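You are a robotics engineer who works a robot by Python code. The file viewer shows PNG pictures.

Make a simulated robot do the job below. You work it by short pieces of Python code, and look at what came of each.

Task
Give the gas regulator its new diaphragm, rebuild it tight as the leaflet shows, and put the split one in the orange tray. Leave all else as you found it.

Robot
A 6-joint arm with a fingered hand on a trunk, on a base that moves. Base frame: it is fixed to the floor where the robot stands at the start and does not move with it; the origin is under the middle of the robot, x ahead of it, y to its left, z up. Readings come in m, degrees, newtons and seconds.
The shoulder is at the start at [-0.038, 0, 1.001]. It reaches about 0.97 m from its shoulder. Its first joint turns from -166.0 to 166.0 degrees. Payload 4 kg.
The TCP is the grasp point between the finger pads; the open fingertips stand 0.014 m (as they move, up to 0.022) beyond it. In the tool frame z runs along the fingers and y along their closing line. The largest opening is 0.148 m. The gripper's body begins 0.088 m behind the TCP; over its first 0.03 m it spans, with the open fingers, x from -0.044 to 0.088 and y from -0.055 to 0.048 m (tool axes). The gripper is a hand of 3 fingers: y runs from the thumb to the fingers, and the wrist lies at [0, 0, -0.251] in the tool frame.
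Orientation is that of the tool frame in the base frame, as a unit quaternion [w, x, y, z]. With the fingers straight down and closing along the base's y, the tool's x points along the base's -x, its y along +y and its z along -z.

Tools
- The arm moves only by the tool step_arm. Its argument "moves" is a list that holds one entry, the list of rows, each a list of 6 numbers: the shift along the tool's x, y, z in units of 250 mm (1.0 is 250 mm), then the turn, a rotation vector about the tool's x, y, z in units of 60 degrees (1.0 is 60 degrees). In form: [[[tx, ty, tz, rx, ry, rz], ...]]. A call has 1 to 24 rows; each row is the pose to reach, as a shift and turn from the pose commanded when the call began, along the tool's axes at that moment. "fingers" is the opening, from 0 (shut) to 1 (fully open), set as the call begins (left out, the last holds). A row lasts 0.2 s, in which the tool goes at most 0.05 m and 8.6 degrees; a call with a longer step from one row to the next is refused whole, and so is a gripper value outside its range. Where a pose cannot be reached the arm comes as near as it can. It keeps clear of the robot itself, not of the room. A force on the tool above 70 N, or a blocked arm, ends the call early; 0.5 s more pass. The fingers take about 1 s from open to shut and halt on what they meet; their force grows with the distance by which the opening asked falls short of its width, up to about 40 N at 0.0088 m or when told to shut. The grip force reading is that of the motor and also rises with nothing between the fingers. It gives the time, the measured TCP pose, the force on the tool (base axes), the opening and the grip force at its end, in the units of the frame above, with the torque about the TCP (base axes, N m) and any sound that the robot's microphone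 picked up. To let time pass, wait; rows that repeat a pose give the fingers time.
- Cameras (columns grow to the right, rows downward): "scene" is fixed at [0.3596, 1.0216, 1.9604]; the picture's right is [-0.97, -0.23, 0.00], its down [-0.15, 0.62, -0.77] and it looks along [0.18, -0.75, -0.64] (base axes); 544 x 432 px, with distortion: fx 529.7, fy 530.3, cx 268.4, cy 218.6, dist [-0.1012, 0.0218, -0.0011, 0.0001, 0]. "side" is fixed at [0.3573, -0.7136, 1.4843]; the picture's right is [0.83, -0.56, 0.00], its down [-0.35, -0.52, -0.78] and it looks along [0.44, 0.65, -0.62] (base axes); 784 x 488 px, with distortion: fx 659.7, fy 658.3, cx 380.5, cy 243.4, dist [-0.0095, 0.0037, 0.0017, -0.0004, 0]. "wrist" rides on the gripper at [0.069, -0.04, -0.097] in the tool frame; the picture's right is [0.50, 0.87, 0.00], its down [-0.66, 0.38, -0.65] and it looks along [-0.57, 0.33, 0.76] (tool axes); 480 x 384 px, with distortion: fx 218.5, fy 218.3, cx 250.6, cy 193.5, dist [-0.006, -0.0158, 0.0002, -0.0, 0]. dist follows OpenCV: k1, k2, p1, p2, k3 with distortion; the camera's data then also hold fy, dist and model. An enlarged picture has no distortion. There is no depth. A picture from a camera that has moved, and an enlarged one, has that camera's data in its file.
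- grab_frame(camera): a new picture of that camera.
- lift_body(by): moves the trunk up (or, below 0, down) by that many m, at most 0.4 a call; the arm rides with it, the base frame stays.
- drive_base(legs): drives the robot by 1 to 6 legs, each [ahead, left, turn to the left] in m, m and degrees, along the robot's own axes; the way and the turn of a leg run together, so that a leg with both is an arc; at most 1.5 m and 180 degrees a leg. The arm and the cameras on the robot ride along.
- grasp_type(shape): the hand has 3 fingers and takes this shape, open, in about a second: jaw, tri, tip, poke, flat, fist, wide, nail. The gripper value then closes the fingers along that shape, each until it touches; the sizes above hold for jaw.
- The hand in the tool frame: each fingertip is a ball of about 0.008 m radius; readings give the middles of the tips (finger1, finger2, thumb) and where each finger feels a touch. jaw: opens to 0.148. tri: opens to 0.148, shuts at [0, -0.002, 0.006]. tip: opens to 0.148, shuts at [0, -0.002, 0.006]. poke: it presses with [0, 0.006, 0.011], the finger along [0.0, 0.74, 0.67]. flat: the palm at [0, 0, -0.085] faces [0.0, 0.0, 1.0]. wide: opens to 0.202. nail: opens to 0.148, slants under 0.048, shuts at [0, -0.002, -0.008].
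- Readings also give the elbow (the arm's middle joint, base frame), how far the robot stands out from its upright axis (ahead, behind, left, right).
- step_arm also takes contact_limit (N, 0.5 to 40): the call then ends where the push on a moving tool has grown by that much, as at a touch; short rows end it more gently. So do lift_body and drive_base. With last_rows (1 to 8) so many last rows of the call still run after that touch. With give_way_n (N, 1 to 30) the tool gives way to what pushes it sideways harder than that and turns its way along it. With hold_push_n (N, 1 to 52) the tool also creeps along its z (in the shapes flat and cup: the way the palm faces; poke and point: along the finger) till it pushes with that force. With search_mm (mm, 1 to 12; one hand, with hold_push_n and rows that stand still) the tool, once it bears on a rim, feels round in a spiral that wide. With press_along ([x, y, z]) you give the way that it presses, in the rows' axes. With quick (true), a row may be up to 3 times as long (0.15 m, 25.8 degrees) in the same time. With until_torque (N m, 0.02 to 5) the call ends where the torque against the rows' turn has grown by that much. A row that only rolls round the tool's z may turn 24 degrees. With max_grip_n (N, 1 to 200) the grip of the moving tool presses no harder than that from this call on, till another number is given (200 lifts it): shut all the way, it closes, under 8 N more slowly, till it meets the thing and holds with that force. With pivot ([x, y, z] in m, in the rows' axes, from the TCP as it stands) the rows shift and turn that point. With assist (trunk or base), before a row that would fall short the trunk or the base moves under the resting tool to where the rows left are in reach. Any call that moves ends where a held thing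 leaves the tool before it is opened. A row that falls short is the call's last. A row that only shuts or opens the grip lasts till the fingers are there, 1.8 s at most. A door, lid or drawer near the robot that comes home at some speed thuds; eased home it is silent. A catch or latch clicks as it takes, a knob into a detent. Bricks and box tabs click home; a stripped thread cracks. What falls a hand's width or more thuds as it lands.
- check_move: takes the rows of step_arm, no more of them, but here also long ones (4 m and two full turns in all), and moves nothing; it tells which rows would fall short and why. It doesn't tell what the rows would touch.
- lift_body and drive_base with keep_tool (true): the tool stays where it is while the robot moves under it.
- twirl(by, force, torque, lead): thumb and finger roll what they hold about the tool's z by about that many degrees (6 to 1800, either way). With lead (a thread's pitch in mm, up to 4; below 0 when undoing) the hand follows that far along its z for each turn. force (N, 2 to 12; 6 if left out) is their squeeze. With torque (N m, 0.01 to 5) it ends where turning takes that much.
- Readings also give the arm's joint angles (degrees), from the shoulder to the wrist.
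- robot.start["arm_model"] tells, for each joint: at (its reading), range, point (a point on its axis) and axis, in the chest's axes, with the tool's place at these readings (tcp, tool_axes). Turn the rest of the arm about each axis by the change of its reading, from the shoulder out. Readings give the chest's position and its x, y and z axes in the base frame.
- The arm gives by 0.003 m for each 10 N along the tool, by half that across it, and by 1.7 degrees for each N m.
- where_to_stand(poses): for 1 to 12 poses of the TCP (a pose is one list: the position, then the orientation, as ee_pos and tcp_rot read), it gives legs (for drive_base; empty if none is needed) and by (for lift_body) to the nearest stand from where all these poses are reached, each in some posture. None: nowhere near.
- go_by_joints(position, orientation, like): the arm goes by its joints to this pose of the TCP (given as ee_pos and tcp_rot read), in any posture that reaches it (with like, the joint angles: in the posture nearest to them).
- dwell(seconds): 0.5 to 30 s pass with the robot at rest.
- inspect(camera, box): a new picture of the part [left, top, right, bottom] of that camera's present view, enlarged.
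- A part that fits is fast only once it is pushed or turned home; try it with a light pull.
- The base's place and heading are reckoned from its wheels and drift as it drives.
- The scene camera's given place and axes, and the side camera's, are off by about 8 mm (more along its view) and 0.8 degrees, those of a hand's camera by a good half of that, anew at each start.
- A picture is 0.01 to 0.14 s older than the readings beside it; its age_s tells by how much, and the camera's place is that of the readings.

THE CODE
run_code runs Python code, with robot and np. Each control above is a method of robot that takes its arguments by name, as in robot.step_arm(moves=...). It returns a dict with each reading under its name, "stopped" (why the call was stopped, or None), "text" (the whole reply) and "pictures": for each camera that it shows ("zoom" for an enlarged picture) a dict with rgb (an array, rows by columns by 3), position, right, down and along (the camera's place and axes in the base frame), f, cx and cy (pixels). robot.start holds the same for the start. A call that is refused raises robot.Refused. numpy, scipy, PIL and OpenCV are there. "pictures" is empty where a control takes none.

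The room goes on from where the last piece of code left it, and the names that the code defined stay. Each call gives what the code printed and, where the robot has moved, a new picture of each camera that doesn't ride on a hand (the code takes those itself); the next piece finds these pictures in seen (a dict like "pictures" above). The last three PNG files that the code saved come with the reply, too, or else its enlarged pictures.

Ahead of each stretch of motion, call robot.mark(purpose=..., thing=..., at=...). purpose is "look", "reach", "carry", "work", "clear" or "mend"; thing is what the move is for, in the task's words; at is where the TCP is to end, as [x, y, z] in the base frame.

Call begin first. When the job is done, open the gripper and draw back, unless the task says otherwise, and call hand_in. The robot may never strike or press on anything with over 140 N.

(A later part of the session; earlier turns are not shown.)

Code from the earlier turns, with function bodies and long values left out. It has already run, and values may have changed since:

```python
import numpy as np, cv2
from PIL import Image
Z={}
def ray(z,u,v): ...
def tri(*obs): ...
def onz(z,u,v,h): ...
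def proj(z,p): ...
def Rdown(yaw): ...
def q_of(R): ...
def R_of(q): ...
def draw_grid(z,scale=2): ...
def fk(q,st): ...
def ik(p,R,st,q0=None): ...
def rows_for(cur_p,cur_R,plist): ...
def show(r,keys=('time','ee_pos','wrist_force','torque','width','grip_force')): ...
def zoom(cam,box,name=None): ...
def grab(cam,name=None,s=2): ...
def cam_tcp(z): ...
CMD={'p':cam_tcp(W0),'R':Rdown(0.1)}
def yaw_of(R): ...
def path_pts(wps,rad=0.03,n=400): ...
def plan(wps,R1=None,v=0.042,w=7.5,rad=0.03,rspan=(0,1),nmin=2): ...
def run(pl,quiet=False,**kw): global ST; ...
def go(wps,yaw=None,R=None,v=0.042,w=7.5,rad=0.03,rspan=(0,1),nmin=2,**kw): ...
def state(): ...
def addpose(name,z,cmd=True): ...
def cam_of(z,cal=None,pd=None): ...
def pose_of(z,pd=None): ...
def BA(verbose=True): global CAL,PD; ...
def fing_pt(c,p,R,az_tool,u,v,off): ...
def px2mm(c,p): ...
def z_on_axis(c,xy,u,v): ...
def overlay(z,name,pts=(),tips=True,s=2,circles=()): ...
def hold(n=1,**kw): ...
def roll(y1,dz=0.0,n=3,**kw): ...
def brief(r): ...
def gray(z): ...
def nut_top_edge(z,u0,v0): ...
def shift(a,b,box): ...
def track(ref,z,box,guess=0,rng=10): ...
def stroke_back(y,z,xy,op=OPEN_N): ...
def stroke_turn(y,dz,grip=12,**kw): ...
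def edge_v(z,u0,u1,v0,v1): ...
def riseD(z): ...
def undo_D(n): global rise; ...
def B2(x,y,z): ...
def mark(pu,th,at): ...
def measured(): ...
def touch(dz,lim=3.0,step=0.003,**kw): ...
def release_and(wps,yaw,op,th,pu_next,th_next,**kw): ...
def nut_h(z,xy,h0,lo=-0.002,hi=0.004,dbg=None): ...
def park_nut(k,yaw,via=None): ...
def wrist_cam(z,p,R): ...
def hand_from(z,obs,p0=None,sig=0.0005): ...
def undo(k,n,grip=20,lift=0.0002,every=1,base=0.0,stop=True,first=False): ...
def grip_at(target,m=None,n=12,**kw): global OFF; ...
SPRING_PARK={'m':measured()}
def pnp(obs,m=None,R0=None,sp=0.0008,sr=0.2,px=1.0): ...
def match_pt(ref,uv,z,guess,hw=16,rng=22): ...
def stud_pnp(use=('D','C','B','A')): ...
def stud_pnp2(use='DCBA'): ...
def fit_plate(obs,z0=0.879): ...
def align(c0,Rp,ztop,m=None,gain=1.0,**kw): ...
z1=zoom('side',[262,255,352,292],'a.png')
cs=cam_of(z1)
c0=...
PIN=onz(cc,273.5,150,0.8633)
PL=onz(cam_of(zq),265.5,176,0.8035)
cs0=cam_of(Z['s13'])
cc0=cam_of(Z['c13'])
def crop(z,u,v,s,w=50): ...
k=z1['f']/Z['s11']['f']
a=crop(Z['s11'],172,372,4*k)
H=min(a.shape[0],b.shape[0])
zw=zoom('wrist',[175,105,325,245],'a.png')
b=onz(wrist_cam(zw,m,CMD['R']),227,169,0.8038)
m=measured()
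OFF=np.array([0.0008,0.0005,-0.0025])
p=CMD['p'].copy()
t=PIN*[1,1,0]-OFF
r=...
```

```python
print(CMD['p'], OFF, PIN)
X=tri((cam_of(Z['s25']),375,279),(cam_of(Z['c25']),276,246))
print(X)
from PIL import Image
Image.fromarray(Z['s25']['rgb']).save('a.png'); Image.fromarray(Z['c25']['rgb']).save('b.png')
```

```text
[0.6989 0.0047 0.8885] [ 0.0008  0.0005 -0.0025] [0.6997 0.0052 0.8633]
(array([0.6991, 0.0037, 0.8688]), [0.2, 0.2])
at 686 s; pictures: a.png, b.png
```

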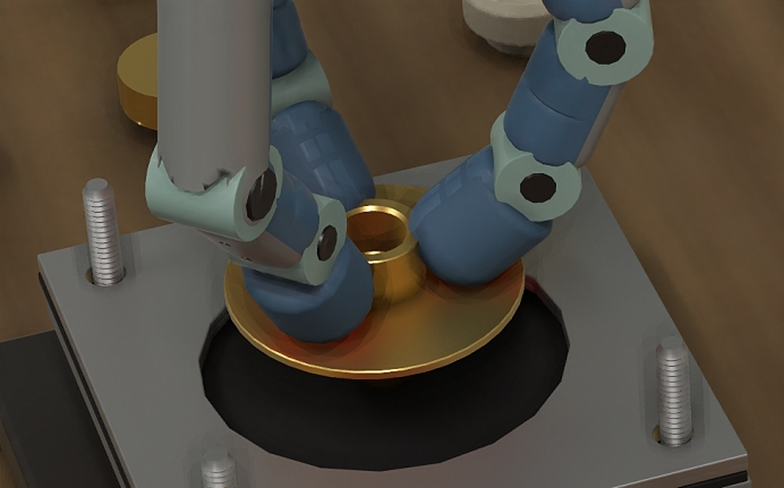

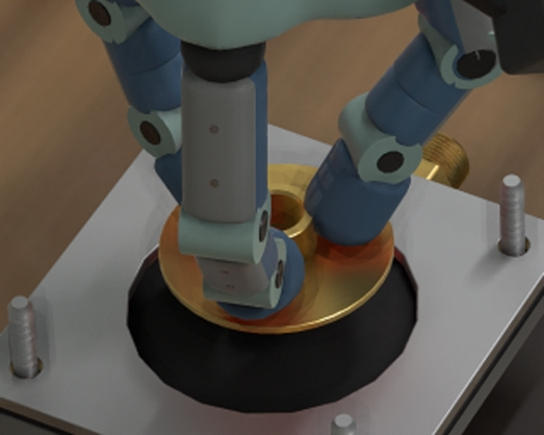

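```python
mark('carry','brass plate',[0.6995,0.006,0.862])
p=CMD['p']+[0.0006,0.0015,0]
pl=[(p+[0,0,-0.001],CMD['R']),(p+[0,0,-0.002],CMD['R'])]+[(p+[0,0,-0.002-0.003*i],CMD['R']) for i in range(1,9)]
r=run(pl,contact_limit=3)
m=measured();print(m)
if r['stopped']: CMD['p']=np.r_[CMD['p'][:2],m[2]+0.005]
c=cam_of(Z['s25']);print(Z['s25'].keys())
zs=zoom('side',[330,150,450,225],'a.png');zc=zoom('scene',[180,150,260,214],'b.png')
```

```text
time 688.3 | ee_pos [0.6993, 0.0079, 0.8615] | wrist_force [0.0, -0.7, 0.9] | torque [0.02, 0.02, -0.02] | width 0.0147 | grip_force 12.1 | zyx [-56.97   0.     0.  ] | stopped stopped in row 10: the force on the tool changed by as much as was asked; the commanded pose now lies on the row's line, as far along as the tool got
    touch : [[0.0072, 0.0047, 0.0057], [-0.0093, 0.0054, 0.006], [-0.0007, -0.0085, 0.0063]]
    joints allow a turn about the tool's z of : [200.0, -140.0]
    stopped in row 10 : the force on the tool changed by as much as was asked; the commanded pose now lies on the row's line, as far along as the tool got
[0.6999 0.0071 0.8616]
dict_keys(['position', 'right', 'down', 'along', 'f', 'cx', 'cy', 'age_s', 'rgb', 'cam', 'tp', 'tR', 'tips'])
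at 688 s; pictures: scene, side, a.png, b.png
```

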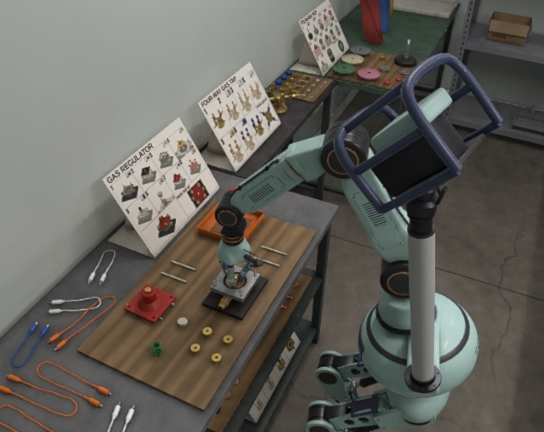

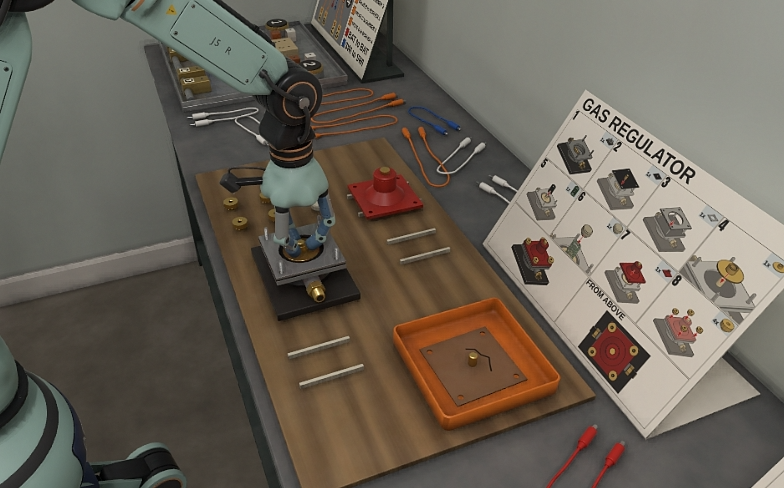

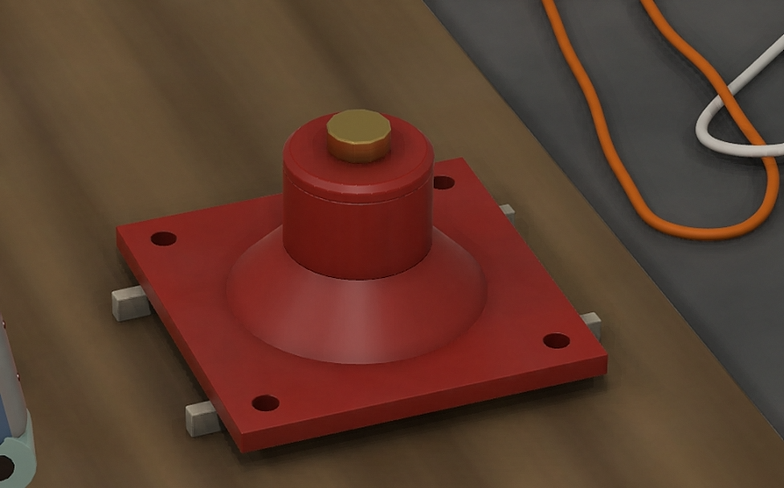

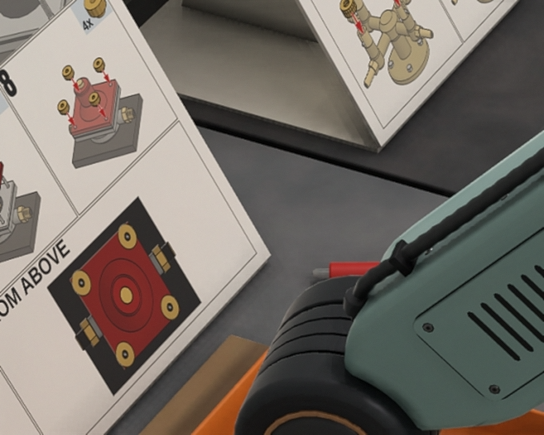

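```python
def zat(cam,pt,w,name=None):
    base=seen[cam]
    d=np.array(pt)-np.array(base['position']);x=d@np.array(base['right'])/(d@np.array(base['along']));y=d@np.array(base['down'])/(d@np.array(base['along']))
    H,W=base['rgb'].shape[:2];u=base['cx']+base['f']*x;v=base['cy']+base['f']*y;h=w*H/W
    return zoom(cam,[u-w/2,v-h/2,u+w/2,v+h/2],name)
zs=zat('side',[0.7,0.005,0.85],100,'a.png');zc=zat('scene',[0.7,0.005,0.85],70,'b.png')
print(proj(cam_of(zs),[0.6997,0.0052,0.8476]),proj(cam_of(zs),[0.6997,0.0052,0.8585]),proj(cam_of(zs),PIN))
print(SPRING_PARK)
```

```text
[367.5298 254.7975] [363.6159 211.5011] [361.936  192.2082]
{'m': array([0.8422, 0.2572, 0.8274])}
at 688 s; pictures: a.png, b.png
```

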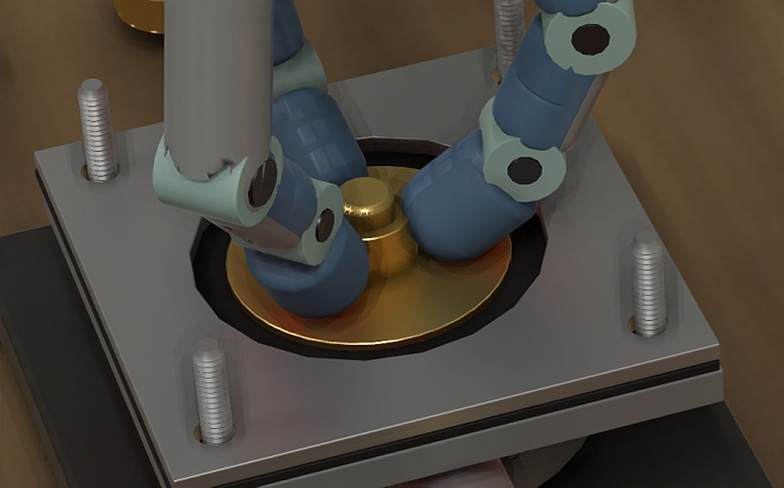

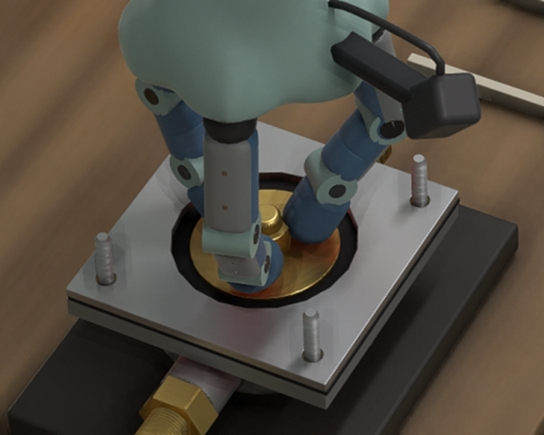

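```python
zc=zat('scene',[0.83,0.22,0.81],90,'a.png')
c=cam_of(zc)
print(proj(c,[0.8422,0.2572,0.832]),proj(c,[0.8422,0.2572,0.791]),proj(c,[0.810,0.150,0.806]))
print(CMD['p'],OFF)
```

```text
[211.2862 257.5907] [223.617 314.235] [372.8247 122.2933]
[0.6995 0.0062 0.8666] [ 0.0008  0.0005 -0.0025]
at 688 s; pictures: a.png
```

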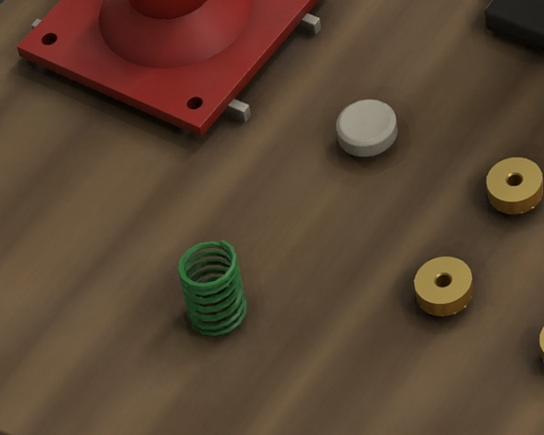

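```python
print(onz(c,207.5,264,0.831),onz(c,366.5,122,0.806))
S0=onz(c,207.5,264,0.831)
OFF=np.array([0.0005,0.0005,-0.003])
p=CMD['p'].copy()
tgt=np.array([(S0[0]+0.8422)/2,(S0[1]+0.2572)/2,0.852])-OFF
mark('clear','brass plate',p+[0,0,0.03])
r=run([(p+[0,0,0.0006],CMD['R']),(p+[0,0,0.0012],CMD['R']),(p+[0,0,0.003],CMD['R'])],fingers=0.2,quiet=True)
mark('reach','spring',tgt+OFF)
pl=plan([[p[0],p[1],0.925],[tgt[0],tgt[1],0.925],tgt],Rdown(-40),0.042,7.5,0.03,(0.15,0.8),2)
run(pl[:4],quiet=True)
r=run(pl[4:],fingers=0.28)
m=measured();print(m,m-CMD['p'])
zw=zoom('wrist',[175,105,325,245],'a.png');zc=zat('scene',[0.842,0.257,0.83],60,'b.png');zs=zat('side',[0.7,0.005,0.85],100,'c.png')
```

```text
[0.843  0.2601 0.831 ] [0.813  0.1505 0.806 ]
time 693.0 | ee_pos [0.8439, 0.2604, 0.8514] | wrist_force [0.5, 0.0, -0.2] | torque [0.0, -0.01, 0.01] | width 0.0416 | grip_force 0.0 | zyx [-40.13   0.     0.  ] | stopped None
    joints allow a turn about the tool's z of : [190.0, -140.0]
[0.8436 0.2592 0.8516] [ 0.0015  0.0011 -0.0034]
at 693 s; pictures: scene, side, a.png, b.png, c.png
```

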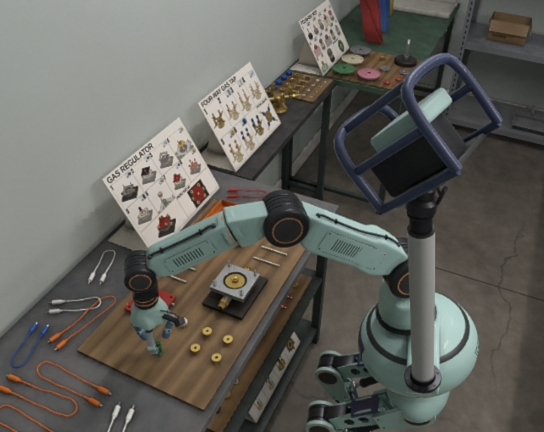

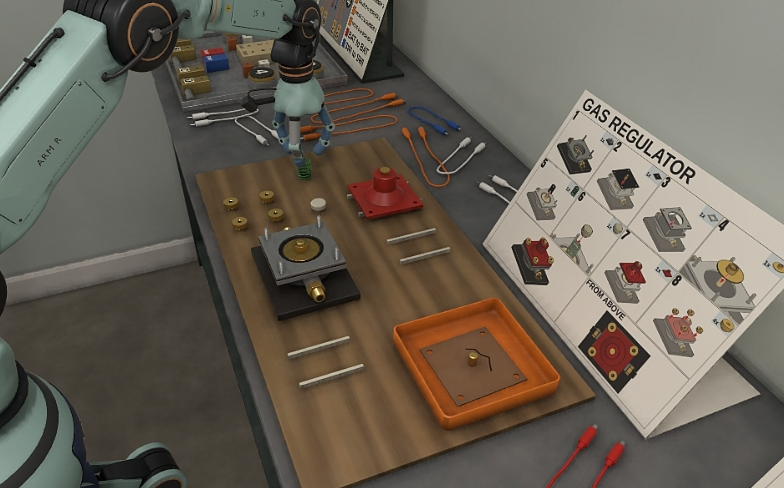

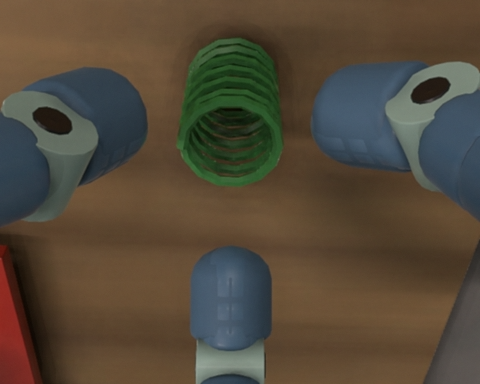

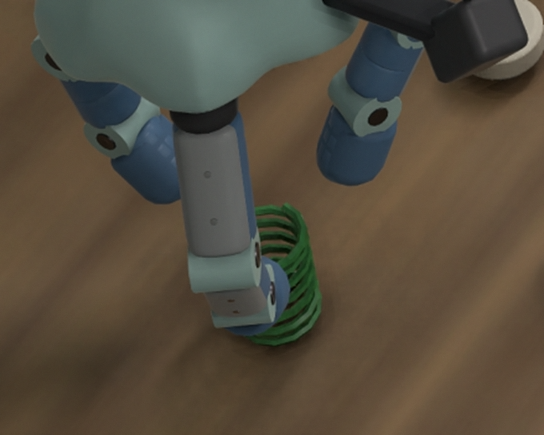

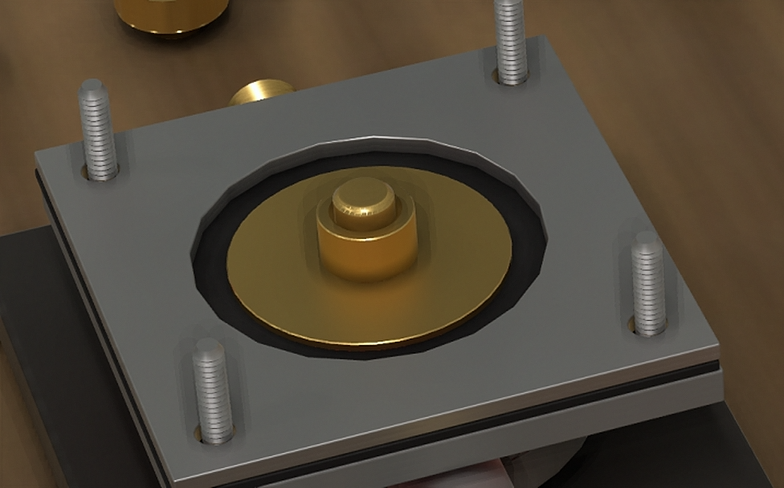

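```python
wc=wrist_cam(zw,m,CMD['R'])
for z in (0.829,0.831,0.833): print(onz(wc,231,140,z))
Z['plate_s']=zs
cs=cam_of(zs);print(onz(cs,366,210,0.8585),onz(cs,369.5,253,0.8476))
zc2=zat('scene',[0.7,0.005,0.85],50,'b.png');Z['plate_c']=zc2;print(proj(cam_of(zc2),[0.6997,0.0052,0.8585]))
```

```text
[0.8431 0.2594 0.829 ]
[0.8419 0.2597 0.831 ]
[0.8407 0.2599 0.833 ]
[0.7003 0.0053 0.8585] [0.7003 0.0054 0.8476]
[262.8564 225.3647]
at 693 s; pictures: b.png
```

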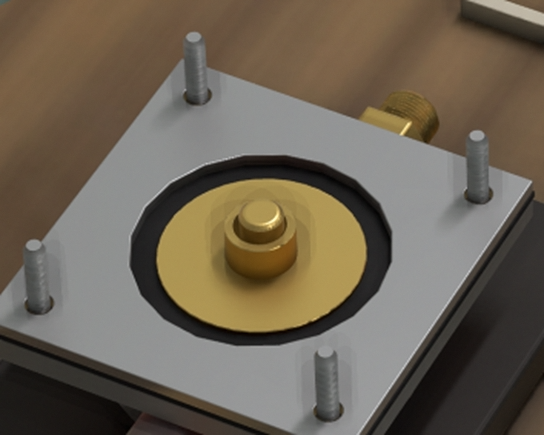

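```python
OFF=m-CMD['p']
tgt=np.array([0.8425,0.2597,0.8278])
mark('reach','spring',tgt)
r=go([tgt-OFF],v=0.012,quiet=True)
m=measured();print(m,m-CMD['p'])
r=grip_at(tgt,m,n=7)
m=measured();print(m)
zw=zoom('wrist',[175,105,325,245],'a.png');zc=zat('scene',[0.842,0.257,0.82],50,'b.png');zs=zat('side',[0.842,0.257,0.82],80,'c.png')
```

```text
[0.8413 0.2605 0.8274] [ 0.0003  0.0019 -0.0038]
time 694.5 | ee_pos [0.8413, 0.2595, 0.8268] | wrist_force [-1.0, -0.7, 0.1] | torque [0.02, 0.0, -0.02] | width 0.0222 | grip_force 1.0 | zyx [-40.13  -0.07   0.15] | stopped None
    touch : [[0.0118, 0.0078, 0.006], [-0.0108, 0.0077, 0.006], [-0.0009, -0.0115, 0.0059]]
    joints allow a turn about the tool's z of : [190.0, -140.0]
[0.8419 0.2594 0.8274]
at 694 s; pictures: scene, side, a.png, b.png, c.png
```

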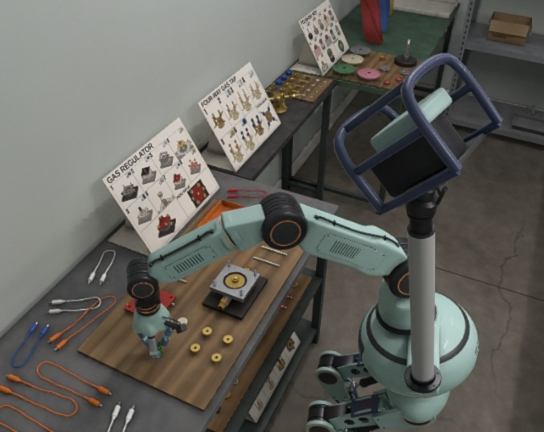

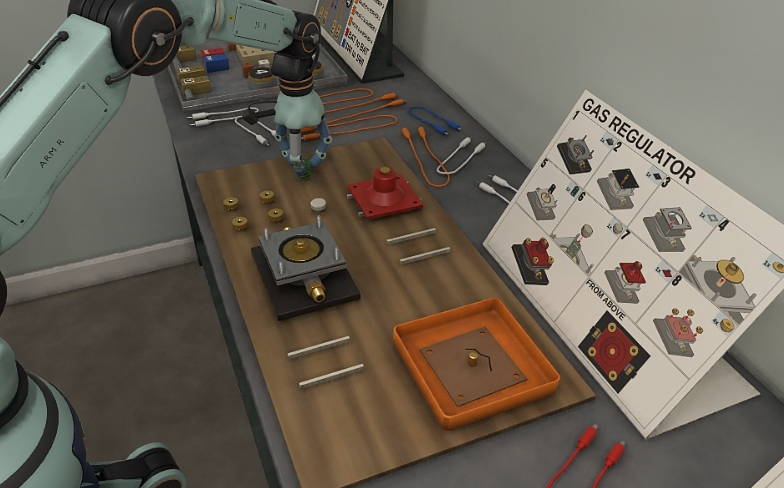

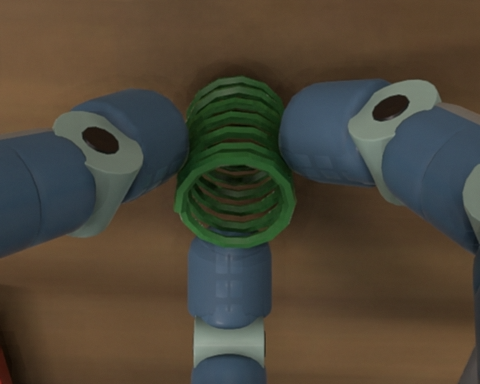

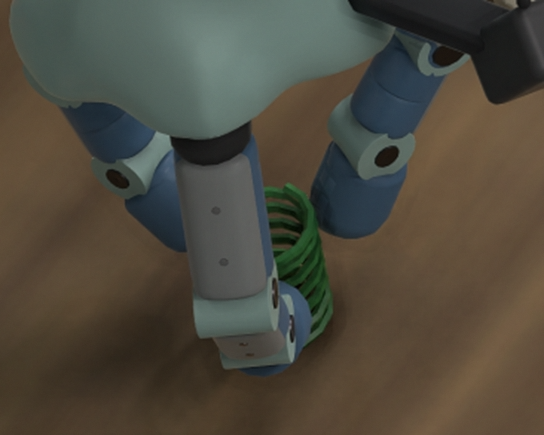

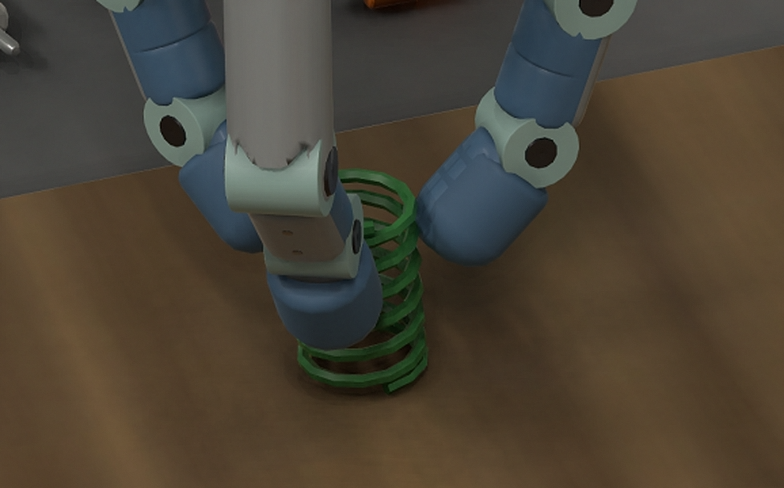

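```python
OFF=np.array([0.0,0.0005,-0.004])
p=CMD['p'].copy()
tgt=np.array([0.7003,0.0053,0.9035])
mark('carry','spring',[0.7003,0.0053,0.8846])
r=run([(p+[0,0,0.0005],CMD['R']),(p+[0,0,0.002],CMD['R'])],quiet=True);print(r['grip_force'] if 'grip_force' in r else r.keys())
if r['grip_force']>4:
    t=tgt-OFF
    r=go([[p[0],p[1],0.94],[t[0],t[1],0.94],t],yaw=-57,v=0.035,rad=0.025,rspan=(0.15,0.8))
m=measured();print(m,m-CMD['p'])
zw=zoom('wrist',[175,105,325,245],'a.png');zc=zat('scene',[0.70,0.005,0.87],50,'b.png');zs=zat('side',[0.70,0.005,0.87],80,'c.png')
```

```text
6.1
time 698.7 | ee_pos [0.7022, 0.0058, 0.9034] | wrist_force [0.7, -0.3, -0.5] | torque [-0.03, -0.01, -0.03] | width 0.0222 | grip_force 6.8 | zyx [-56.97   0.1   -0.05] | stopped None
    touch : [[0.0123, 0.0071, 0.0046], [-0.0119, 0.0073, 0.0062], [-0.0009, -0.0118, 0.0057]]
    joints allow a turn about the tool's z of : [200.0, -140.0]
[0.7017 0.0054 0.9033] [ 0.0014  0.0006 -0.0042]
at 699 s; pictures: scene, side, a.png, b.png, c.png
```

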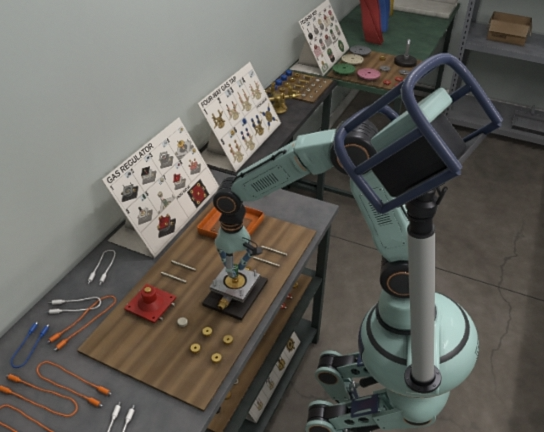

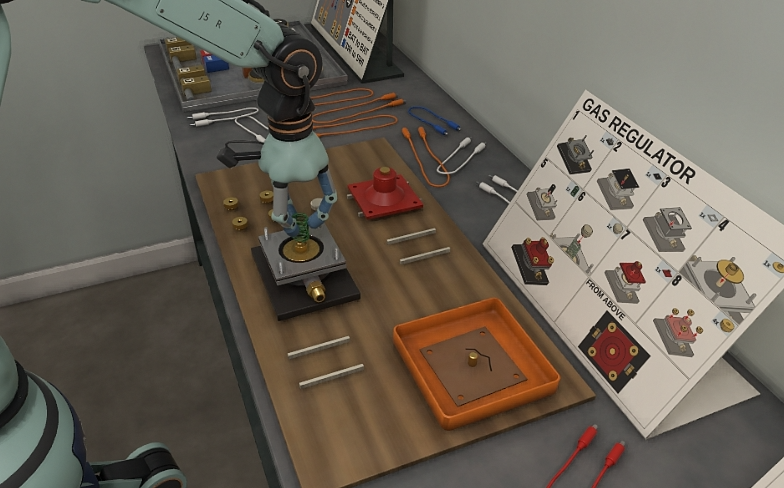

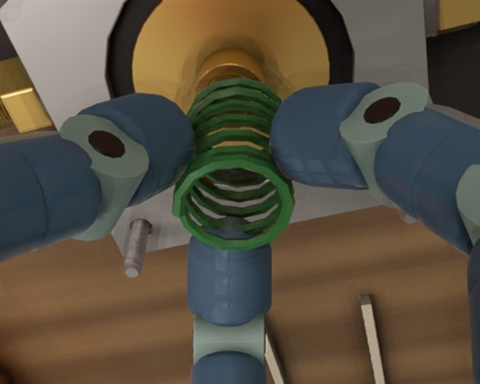

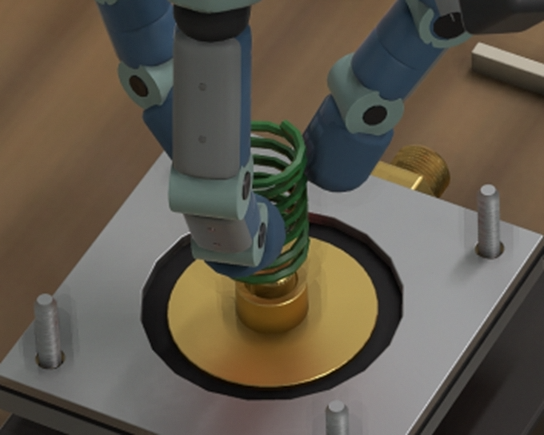

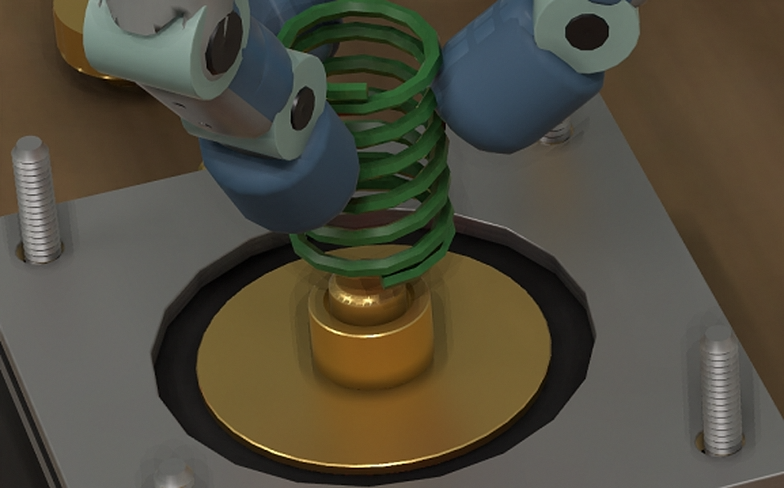

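```python
import cv2
def ring_ov(z,cam,rings,name,scale=2,crop=None):
    im=cv2.resize(z['rgb'].copy(),None,fx=scale,fy=scale,interpolation=cv2.INTER_CUBIC)
    for cen,rad,col in rings:
        for a in np.linspace(0,2*np.pi,36,endpoint=False):
            u,v=proj(cam,np.array(cen)+[rad*np.cos(a),rad*np.sin(a),0]);cv2.circle(im,(int((u+.5)*scale),int((v+.5)*scale)),2,col,-1)
    if crop: im=im[crop[1]*scale:crop[3]*scale,crop[0]*scale:crop[2]*scale]
    Image.fromarray(im).save(name)
rg=[((0.7003,0.0053,0.867),0.013,(255,0,0)),((0.7003,0.0053,0.8585),0.00965,(0,0,255)),((0.7003,0.0053,0.907),0.013,(255,0,255))]
ring_ov(zs,cam_of(zs),rg,'a.png',2,(200,0,560,400));ring_ov(zc,cam_of(zc),rg,'b.png',3,(160,90,380,350));ring_ov(zw,wrist_cam(zw,m,CMD['R']),rg,'c.png',3,(130,20,340,270))
```

```text
at 699 s; pictures: a.png, b.png, c.png
```

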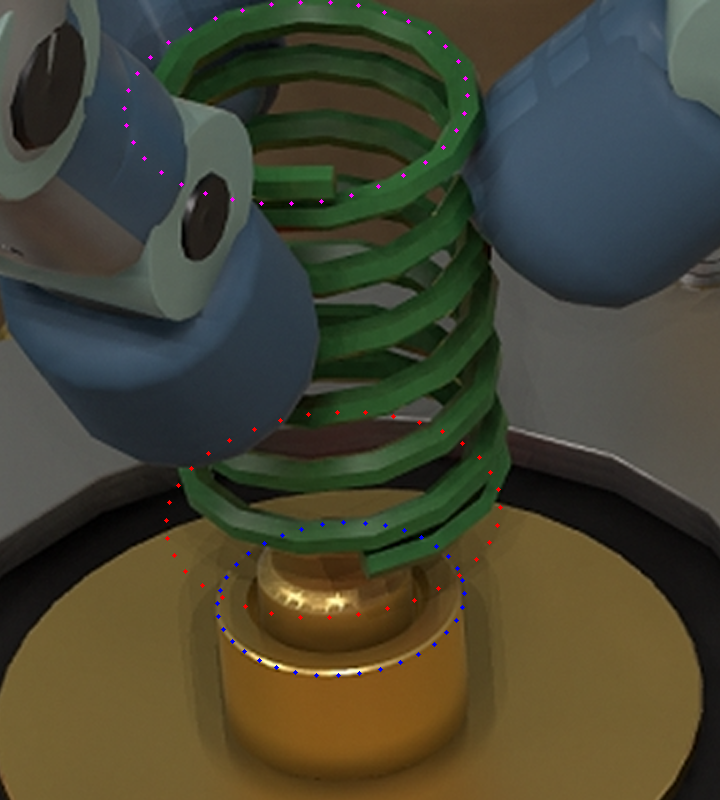

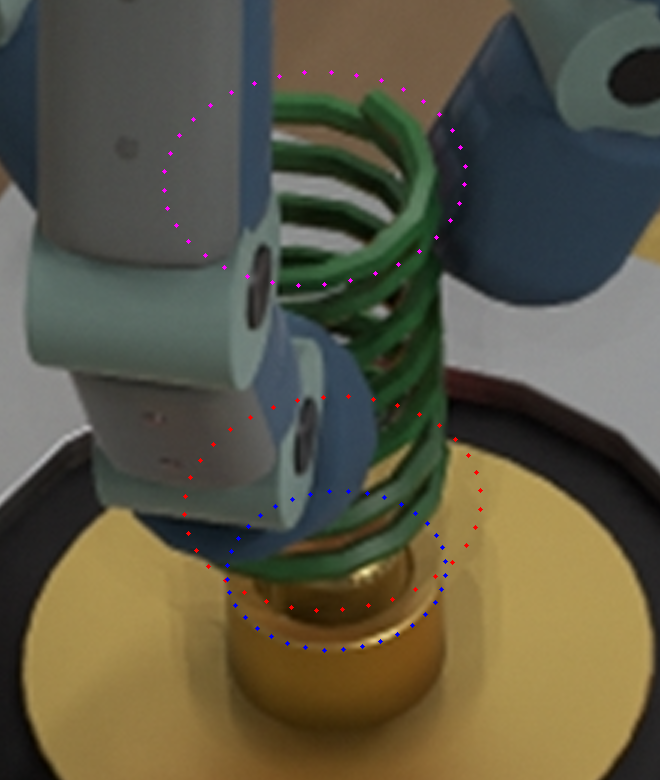

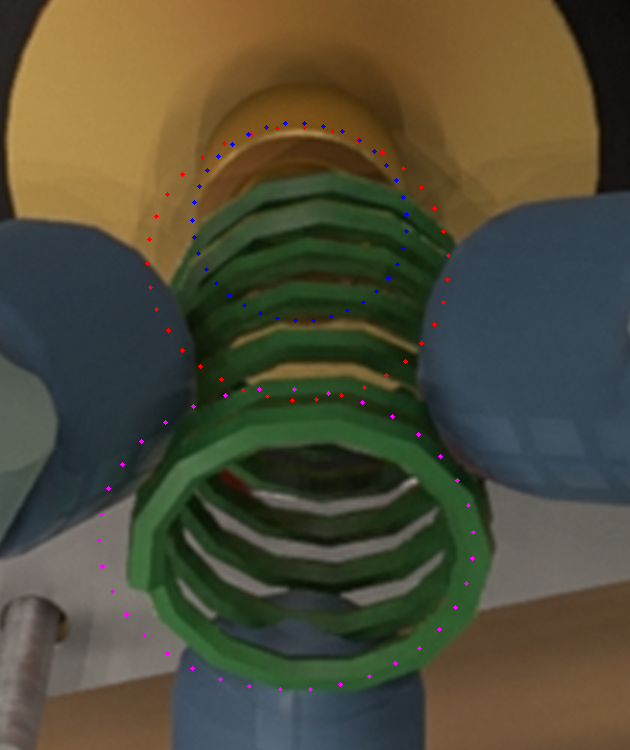

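```python
p=CMD['p']+[-0.0025,-0.0011,-0.006]
r=run([(CMD['p']+[-0.0018,-0.0008,-0.002],CMD['R']),(p,CMD['R'])],quiet=True)
m=measured();print(m,m-CMD['p'],r['wrist_force'])
zw=zoom('wrist',[175,105,325,245]);zc=zat('scene',[0.70,0.005,0.87],50);zs=zat('side',[0.70,0.005,0.87],80)
rg=[((0.7003,0.0053,m[2]-0.0345),0.013,(255,0,0)),((0.7003,0.0053,0.8585),0.00965,(0,0,255)),((0.7003,0.0053,m[2]+0.003),0.013,(255,0,255))]
ring_ov(zs,cam_of(zs),rg,'a.png',2,(200,0,560,400));ring_ov(zc,cam_of(zc),rg,'b.png',3,(160,90,380,350));ring_ov(zw,wrist_cam(zw,m,CMD['R']),rg,'c.png',3,(130,20,340,270))
```

```text
[0.6989 0.0045 0.8967] [ 0.0011  0.0008 -0.0048] [0.4, -0.5, -1.0]
at 700 s; pictures: scene, side, a.png, b.png, c.png
```

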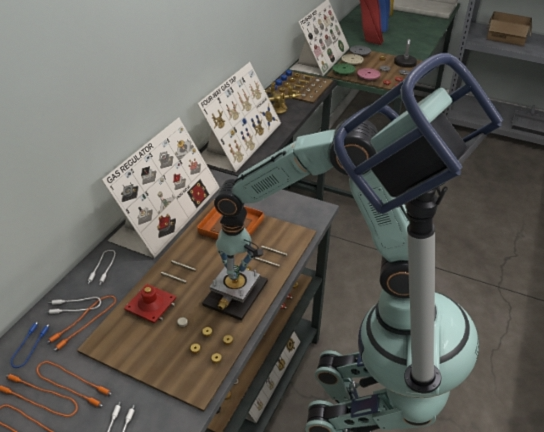

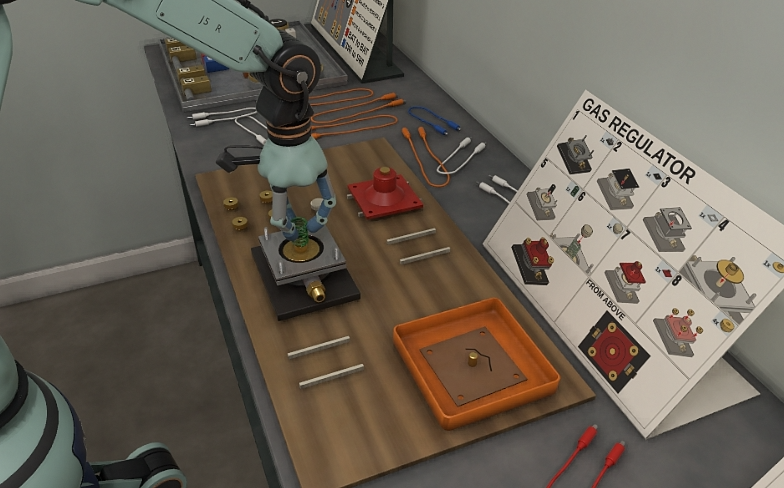

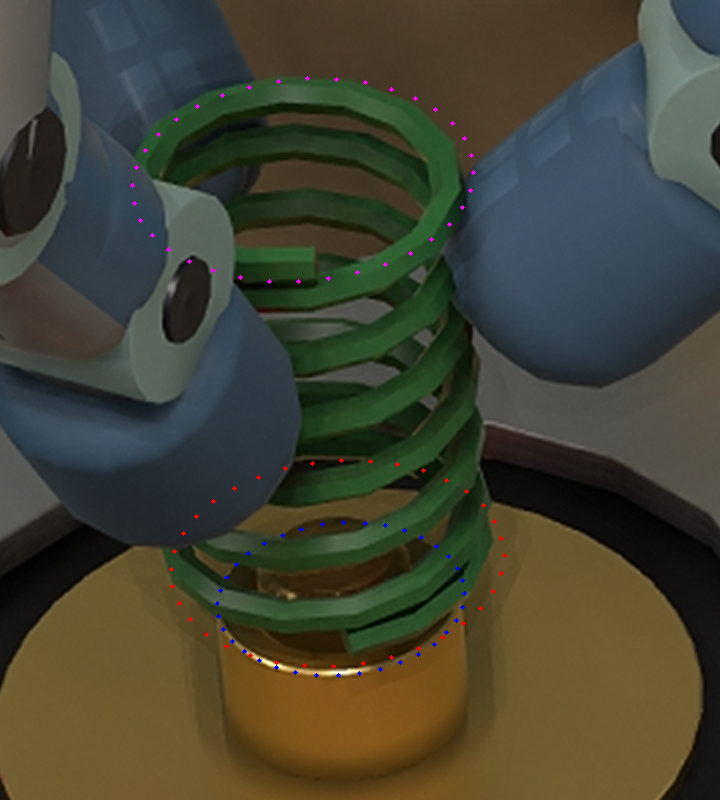

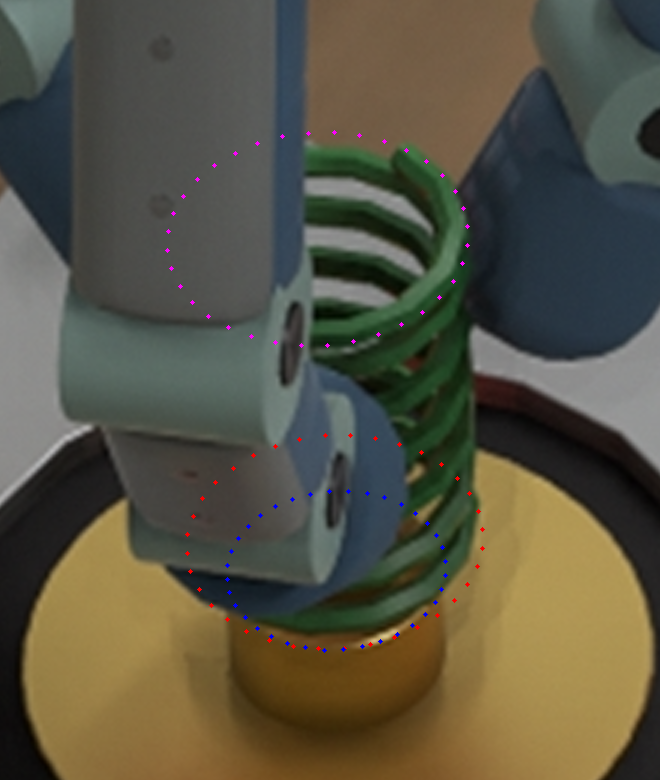

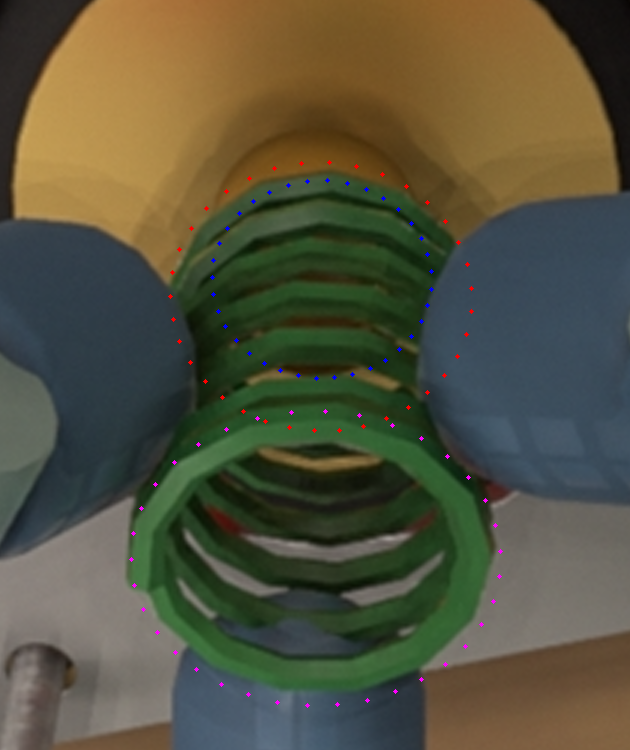

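```python
p=CMD['p']+[0.0001,-0.0005,0]
r=run([(p+[0,0,-0.002*i],CMD['R']) for i in range(1,8)],contact_limit=2.0)
m=measured();print(m,m-CMD['p'])
if r['stopped']: CMD['p']=np.r_[CMD['p'][:2],m[2]+0.0048]
zw=zoom('wrist',[175,105,325,245],'a.png');zc=zat('scene',[0.70,0.005,0.87],50,'b.png');zs=zat('side',[0.70,0.005,0.87],80,'c.png')
```

```text
time 701.3 | ee_pos [0.6978, 0.0032, 0.8826] | wrist_force [-0.7, 0.5, 0.7] | torque [0.0, -0.02, 0.01] | width 0.0221 | grip_force 7.2 | zyx [-56.97   0.     0.  ] | stopped None
    touch : [[0.0118, 0.0066, 0.0052], [-0.0122, 0.0079, 0.0066], [-0.0007, -0.0106, 0.0062]]
    joints allow a turn about the tool's z of : [200.0, -140.0]
[0.6983 0.0032 0.883 ] [ 0.0004 -0.     -0.0045]
at 701 s; pictures: scene, side, a.png, b.png, c.png
```

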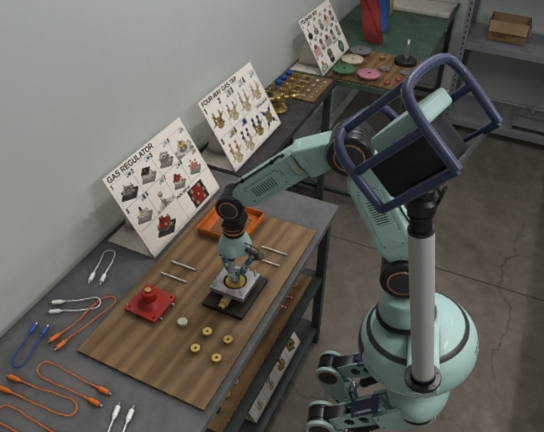

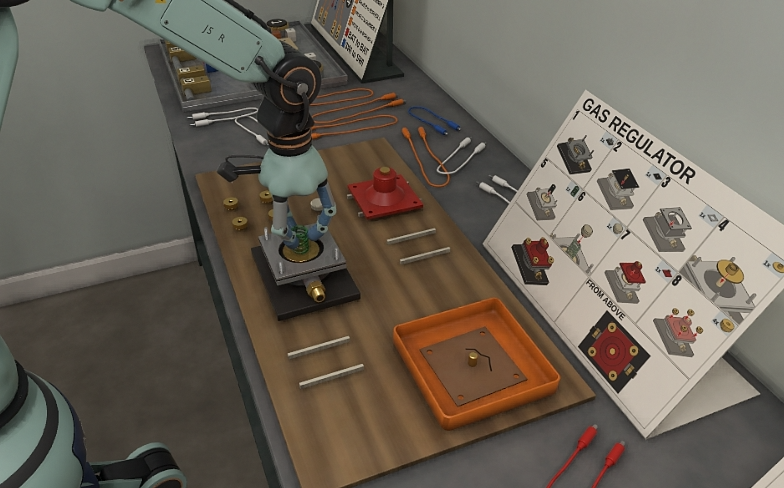

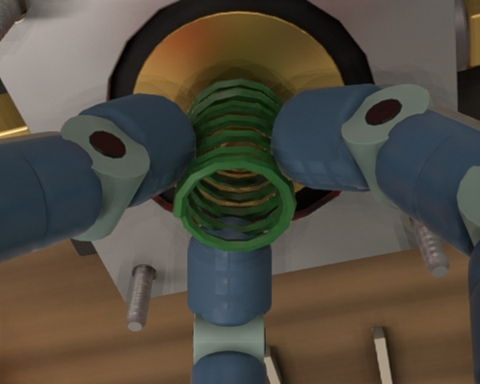

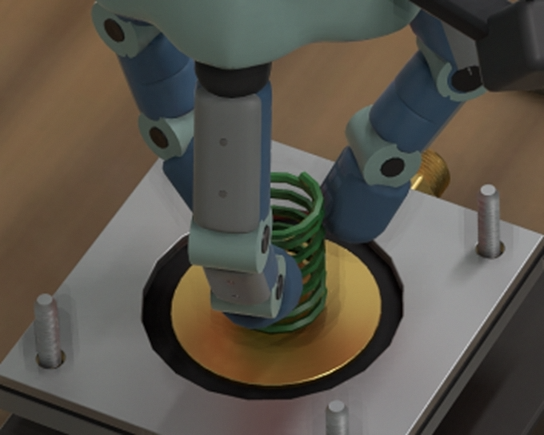

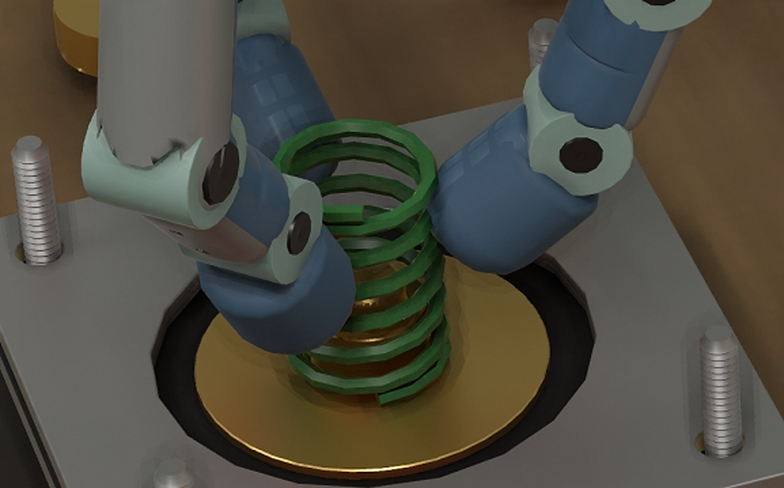

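```python
OFF=np.array([0.001,0.001,-0.0034])
p=CMD['p'].copy()
tgt=np.array([0.8122,0.1503,0.826])-OFF
mark('clear','spring',p+[0,0,0.04])
r=run([(p+[0,0,0.0004],CMD['R']),(p+[0,0,0.001],CMD['R']),(p+[0,0,0.003],CMD['R'])],fingers=0.28,quiet=True)
mark('reach','spring cap',[0.8122,0.1503,0.807])
r=go([[p[0],p[1],0.935],[tgt[0],tgt[1],0.935],tgt],yaw=-25,rad=0.025,rspan=(0.2,0.8))
m=measured();print(m,m-CMD['p'])
zw=zoom('wrist',[175,105,325,245],'a.png');zc=zat('scene',[0.70,0.005,0.87],50,'b.png');zs=zat('side',[0.70,0.005,0.87],80,'c.png');Z['spr_c']=zc;Z['spr_s']=zs
```

```text
time 705.5 | ee_pos [0.8098, 0.1496, 0.8235] | wrist_force [0.1, -0.8, -1.0] | torque [0.03, -0.02, 0.01] | width 0.0415 | grip_force 0.1 | zyx [-24.96   0.05   0.22] | stopped None
    joints allow a turn about the tool's z of : [220.0, -120.0]
[0.8102 0.1492 0.8246] [-0.001  -0.0001 -0.0048]
at 705 s; pictures: scene, side, a.png, b.png, c.png
```

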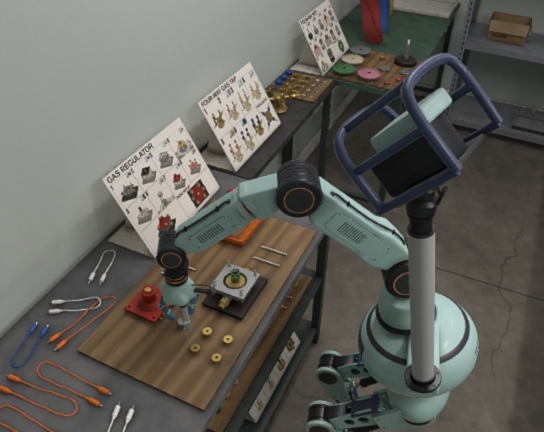

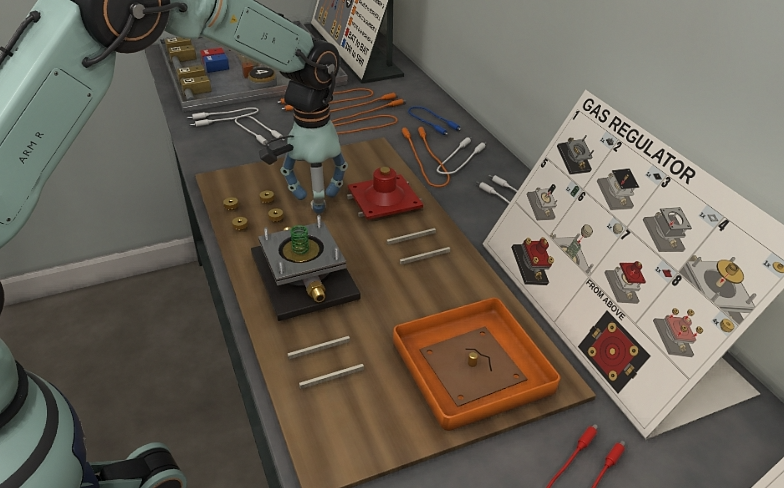

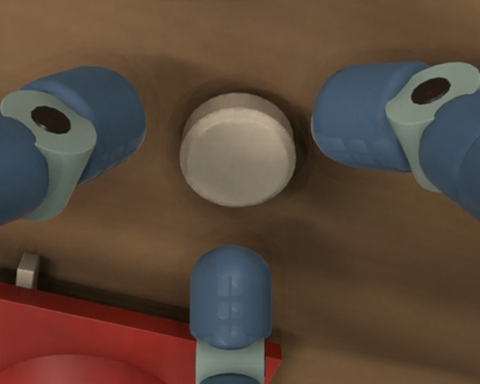

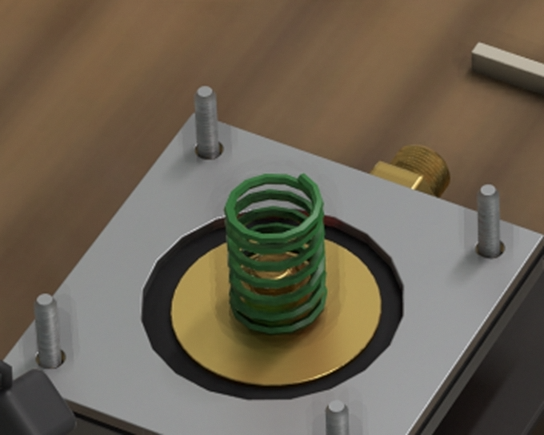

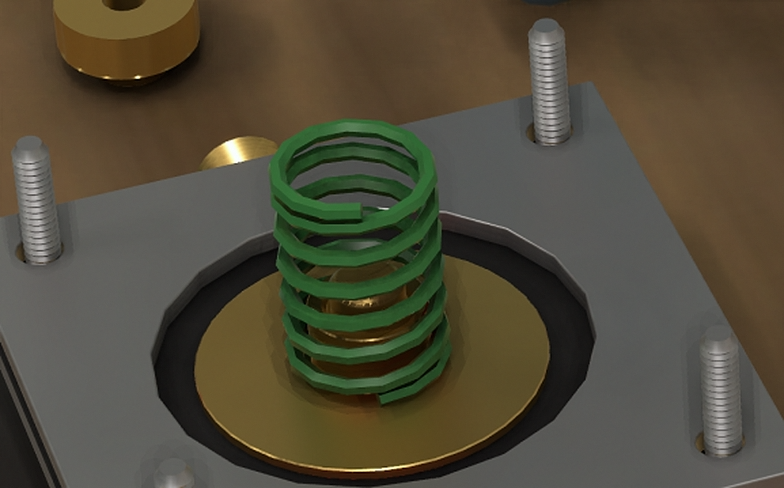

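```python
wc=wrist_cam(zw,m,CMD['R'])
for z in (0.804,0.805,0.806): print(onz(wc,237.5,157,z))
print(tri((cam_of(zs),354,168),(cam_of(zc),274,205)))
print(onz(cam_of(zs),354,168,0.888),onz(cam_of(zc),274,205,0.888))
```

```text
[0.8131 0.1512 0.804 ]
[0.8124 0.1511 0.805 ]
[0.8118 0.1511 0.806 ]
(array([0.699 , 0.0041, 0.8857]), [0.0, 0.0])
[0.6977 0.0013 0.888 ] [0.6982 0.0063 0.888 ]
at 705 s; pictures: none, as the robot has not moved
```

```python
SPR=np.array([0.699,0.0041,0.8886])
OFF=m-CMD['p']
tgt=np.array([0.8125,0.151,0.8074])
mark('reach','spring cap',tgt)
r=go([tgt-OFF],v=0.010,quiet=True)
m=measured();print(m,m-CMD['p'],r['wrist_force'])
r=grip_at(tgt,m,n=7)
m=measured();print(m)
zw=zoom('wrist',[175,105,325,245],'a.png');zc=zat('scene',[0.8125,0.151,0.81],50,'b.png');zs=zat('side',[0.8125,0.151,0.81],80,'c.png')
```

```text
[0.8129 0.1507 0.8075] [-0.0006 -0.0004 -0.0047] [0.4, 0.3, 0.1]
time 707.8 | ee_pos [0.8114, 0.1519, 0.807] | wrist_force [-0.2, -1.0, -0.3] | torque [-0.01, 0.01, 0.01] | width 0.0241 | grip_force 4.7 | zyx [-24.96   0.05   0.22] | stopped None
    touch : [[0.0128, 0.0072, 0.0065], [-0.0114, 0.0057, 0.0061], [0.0011, -0.0145, 0.0062]]
    joints allow a turn about the tool's z of : [220.0, -120.0]
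[0.8121 0.1514 0.8079]
at 708 s; pictures: scene, side, a.png, b.png, c.png
```

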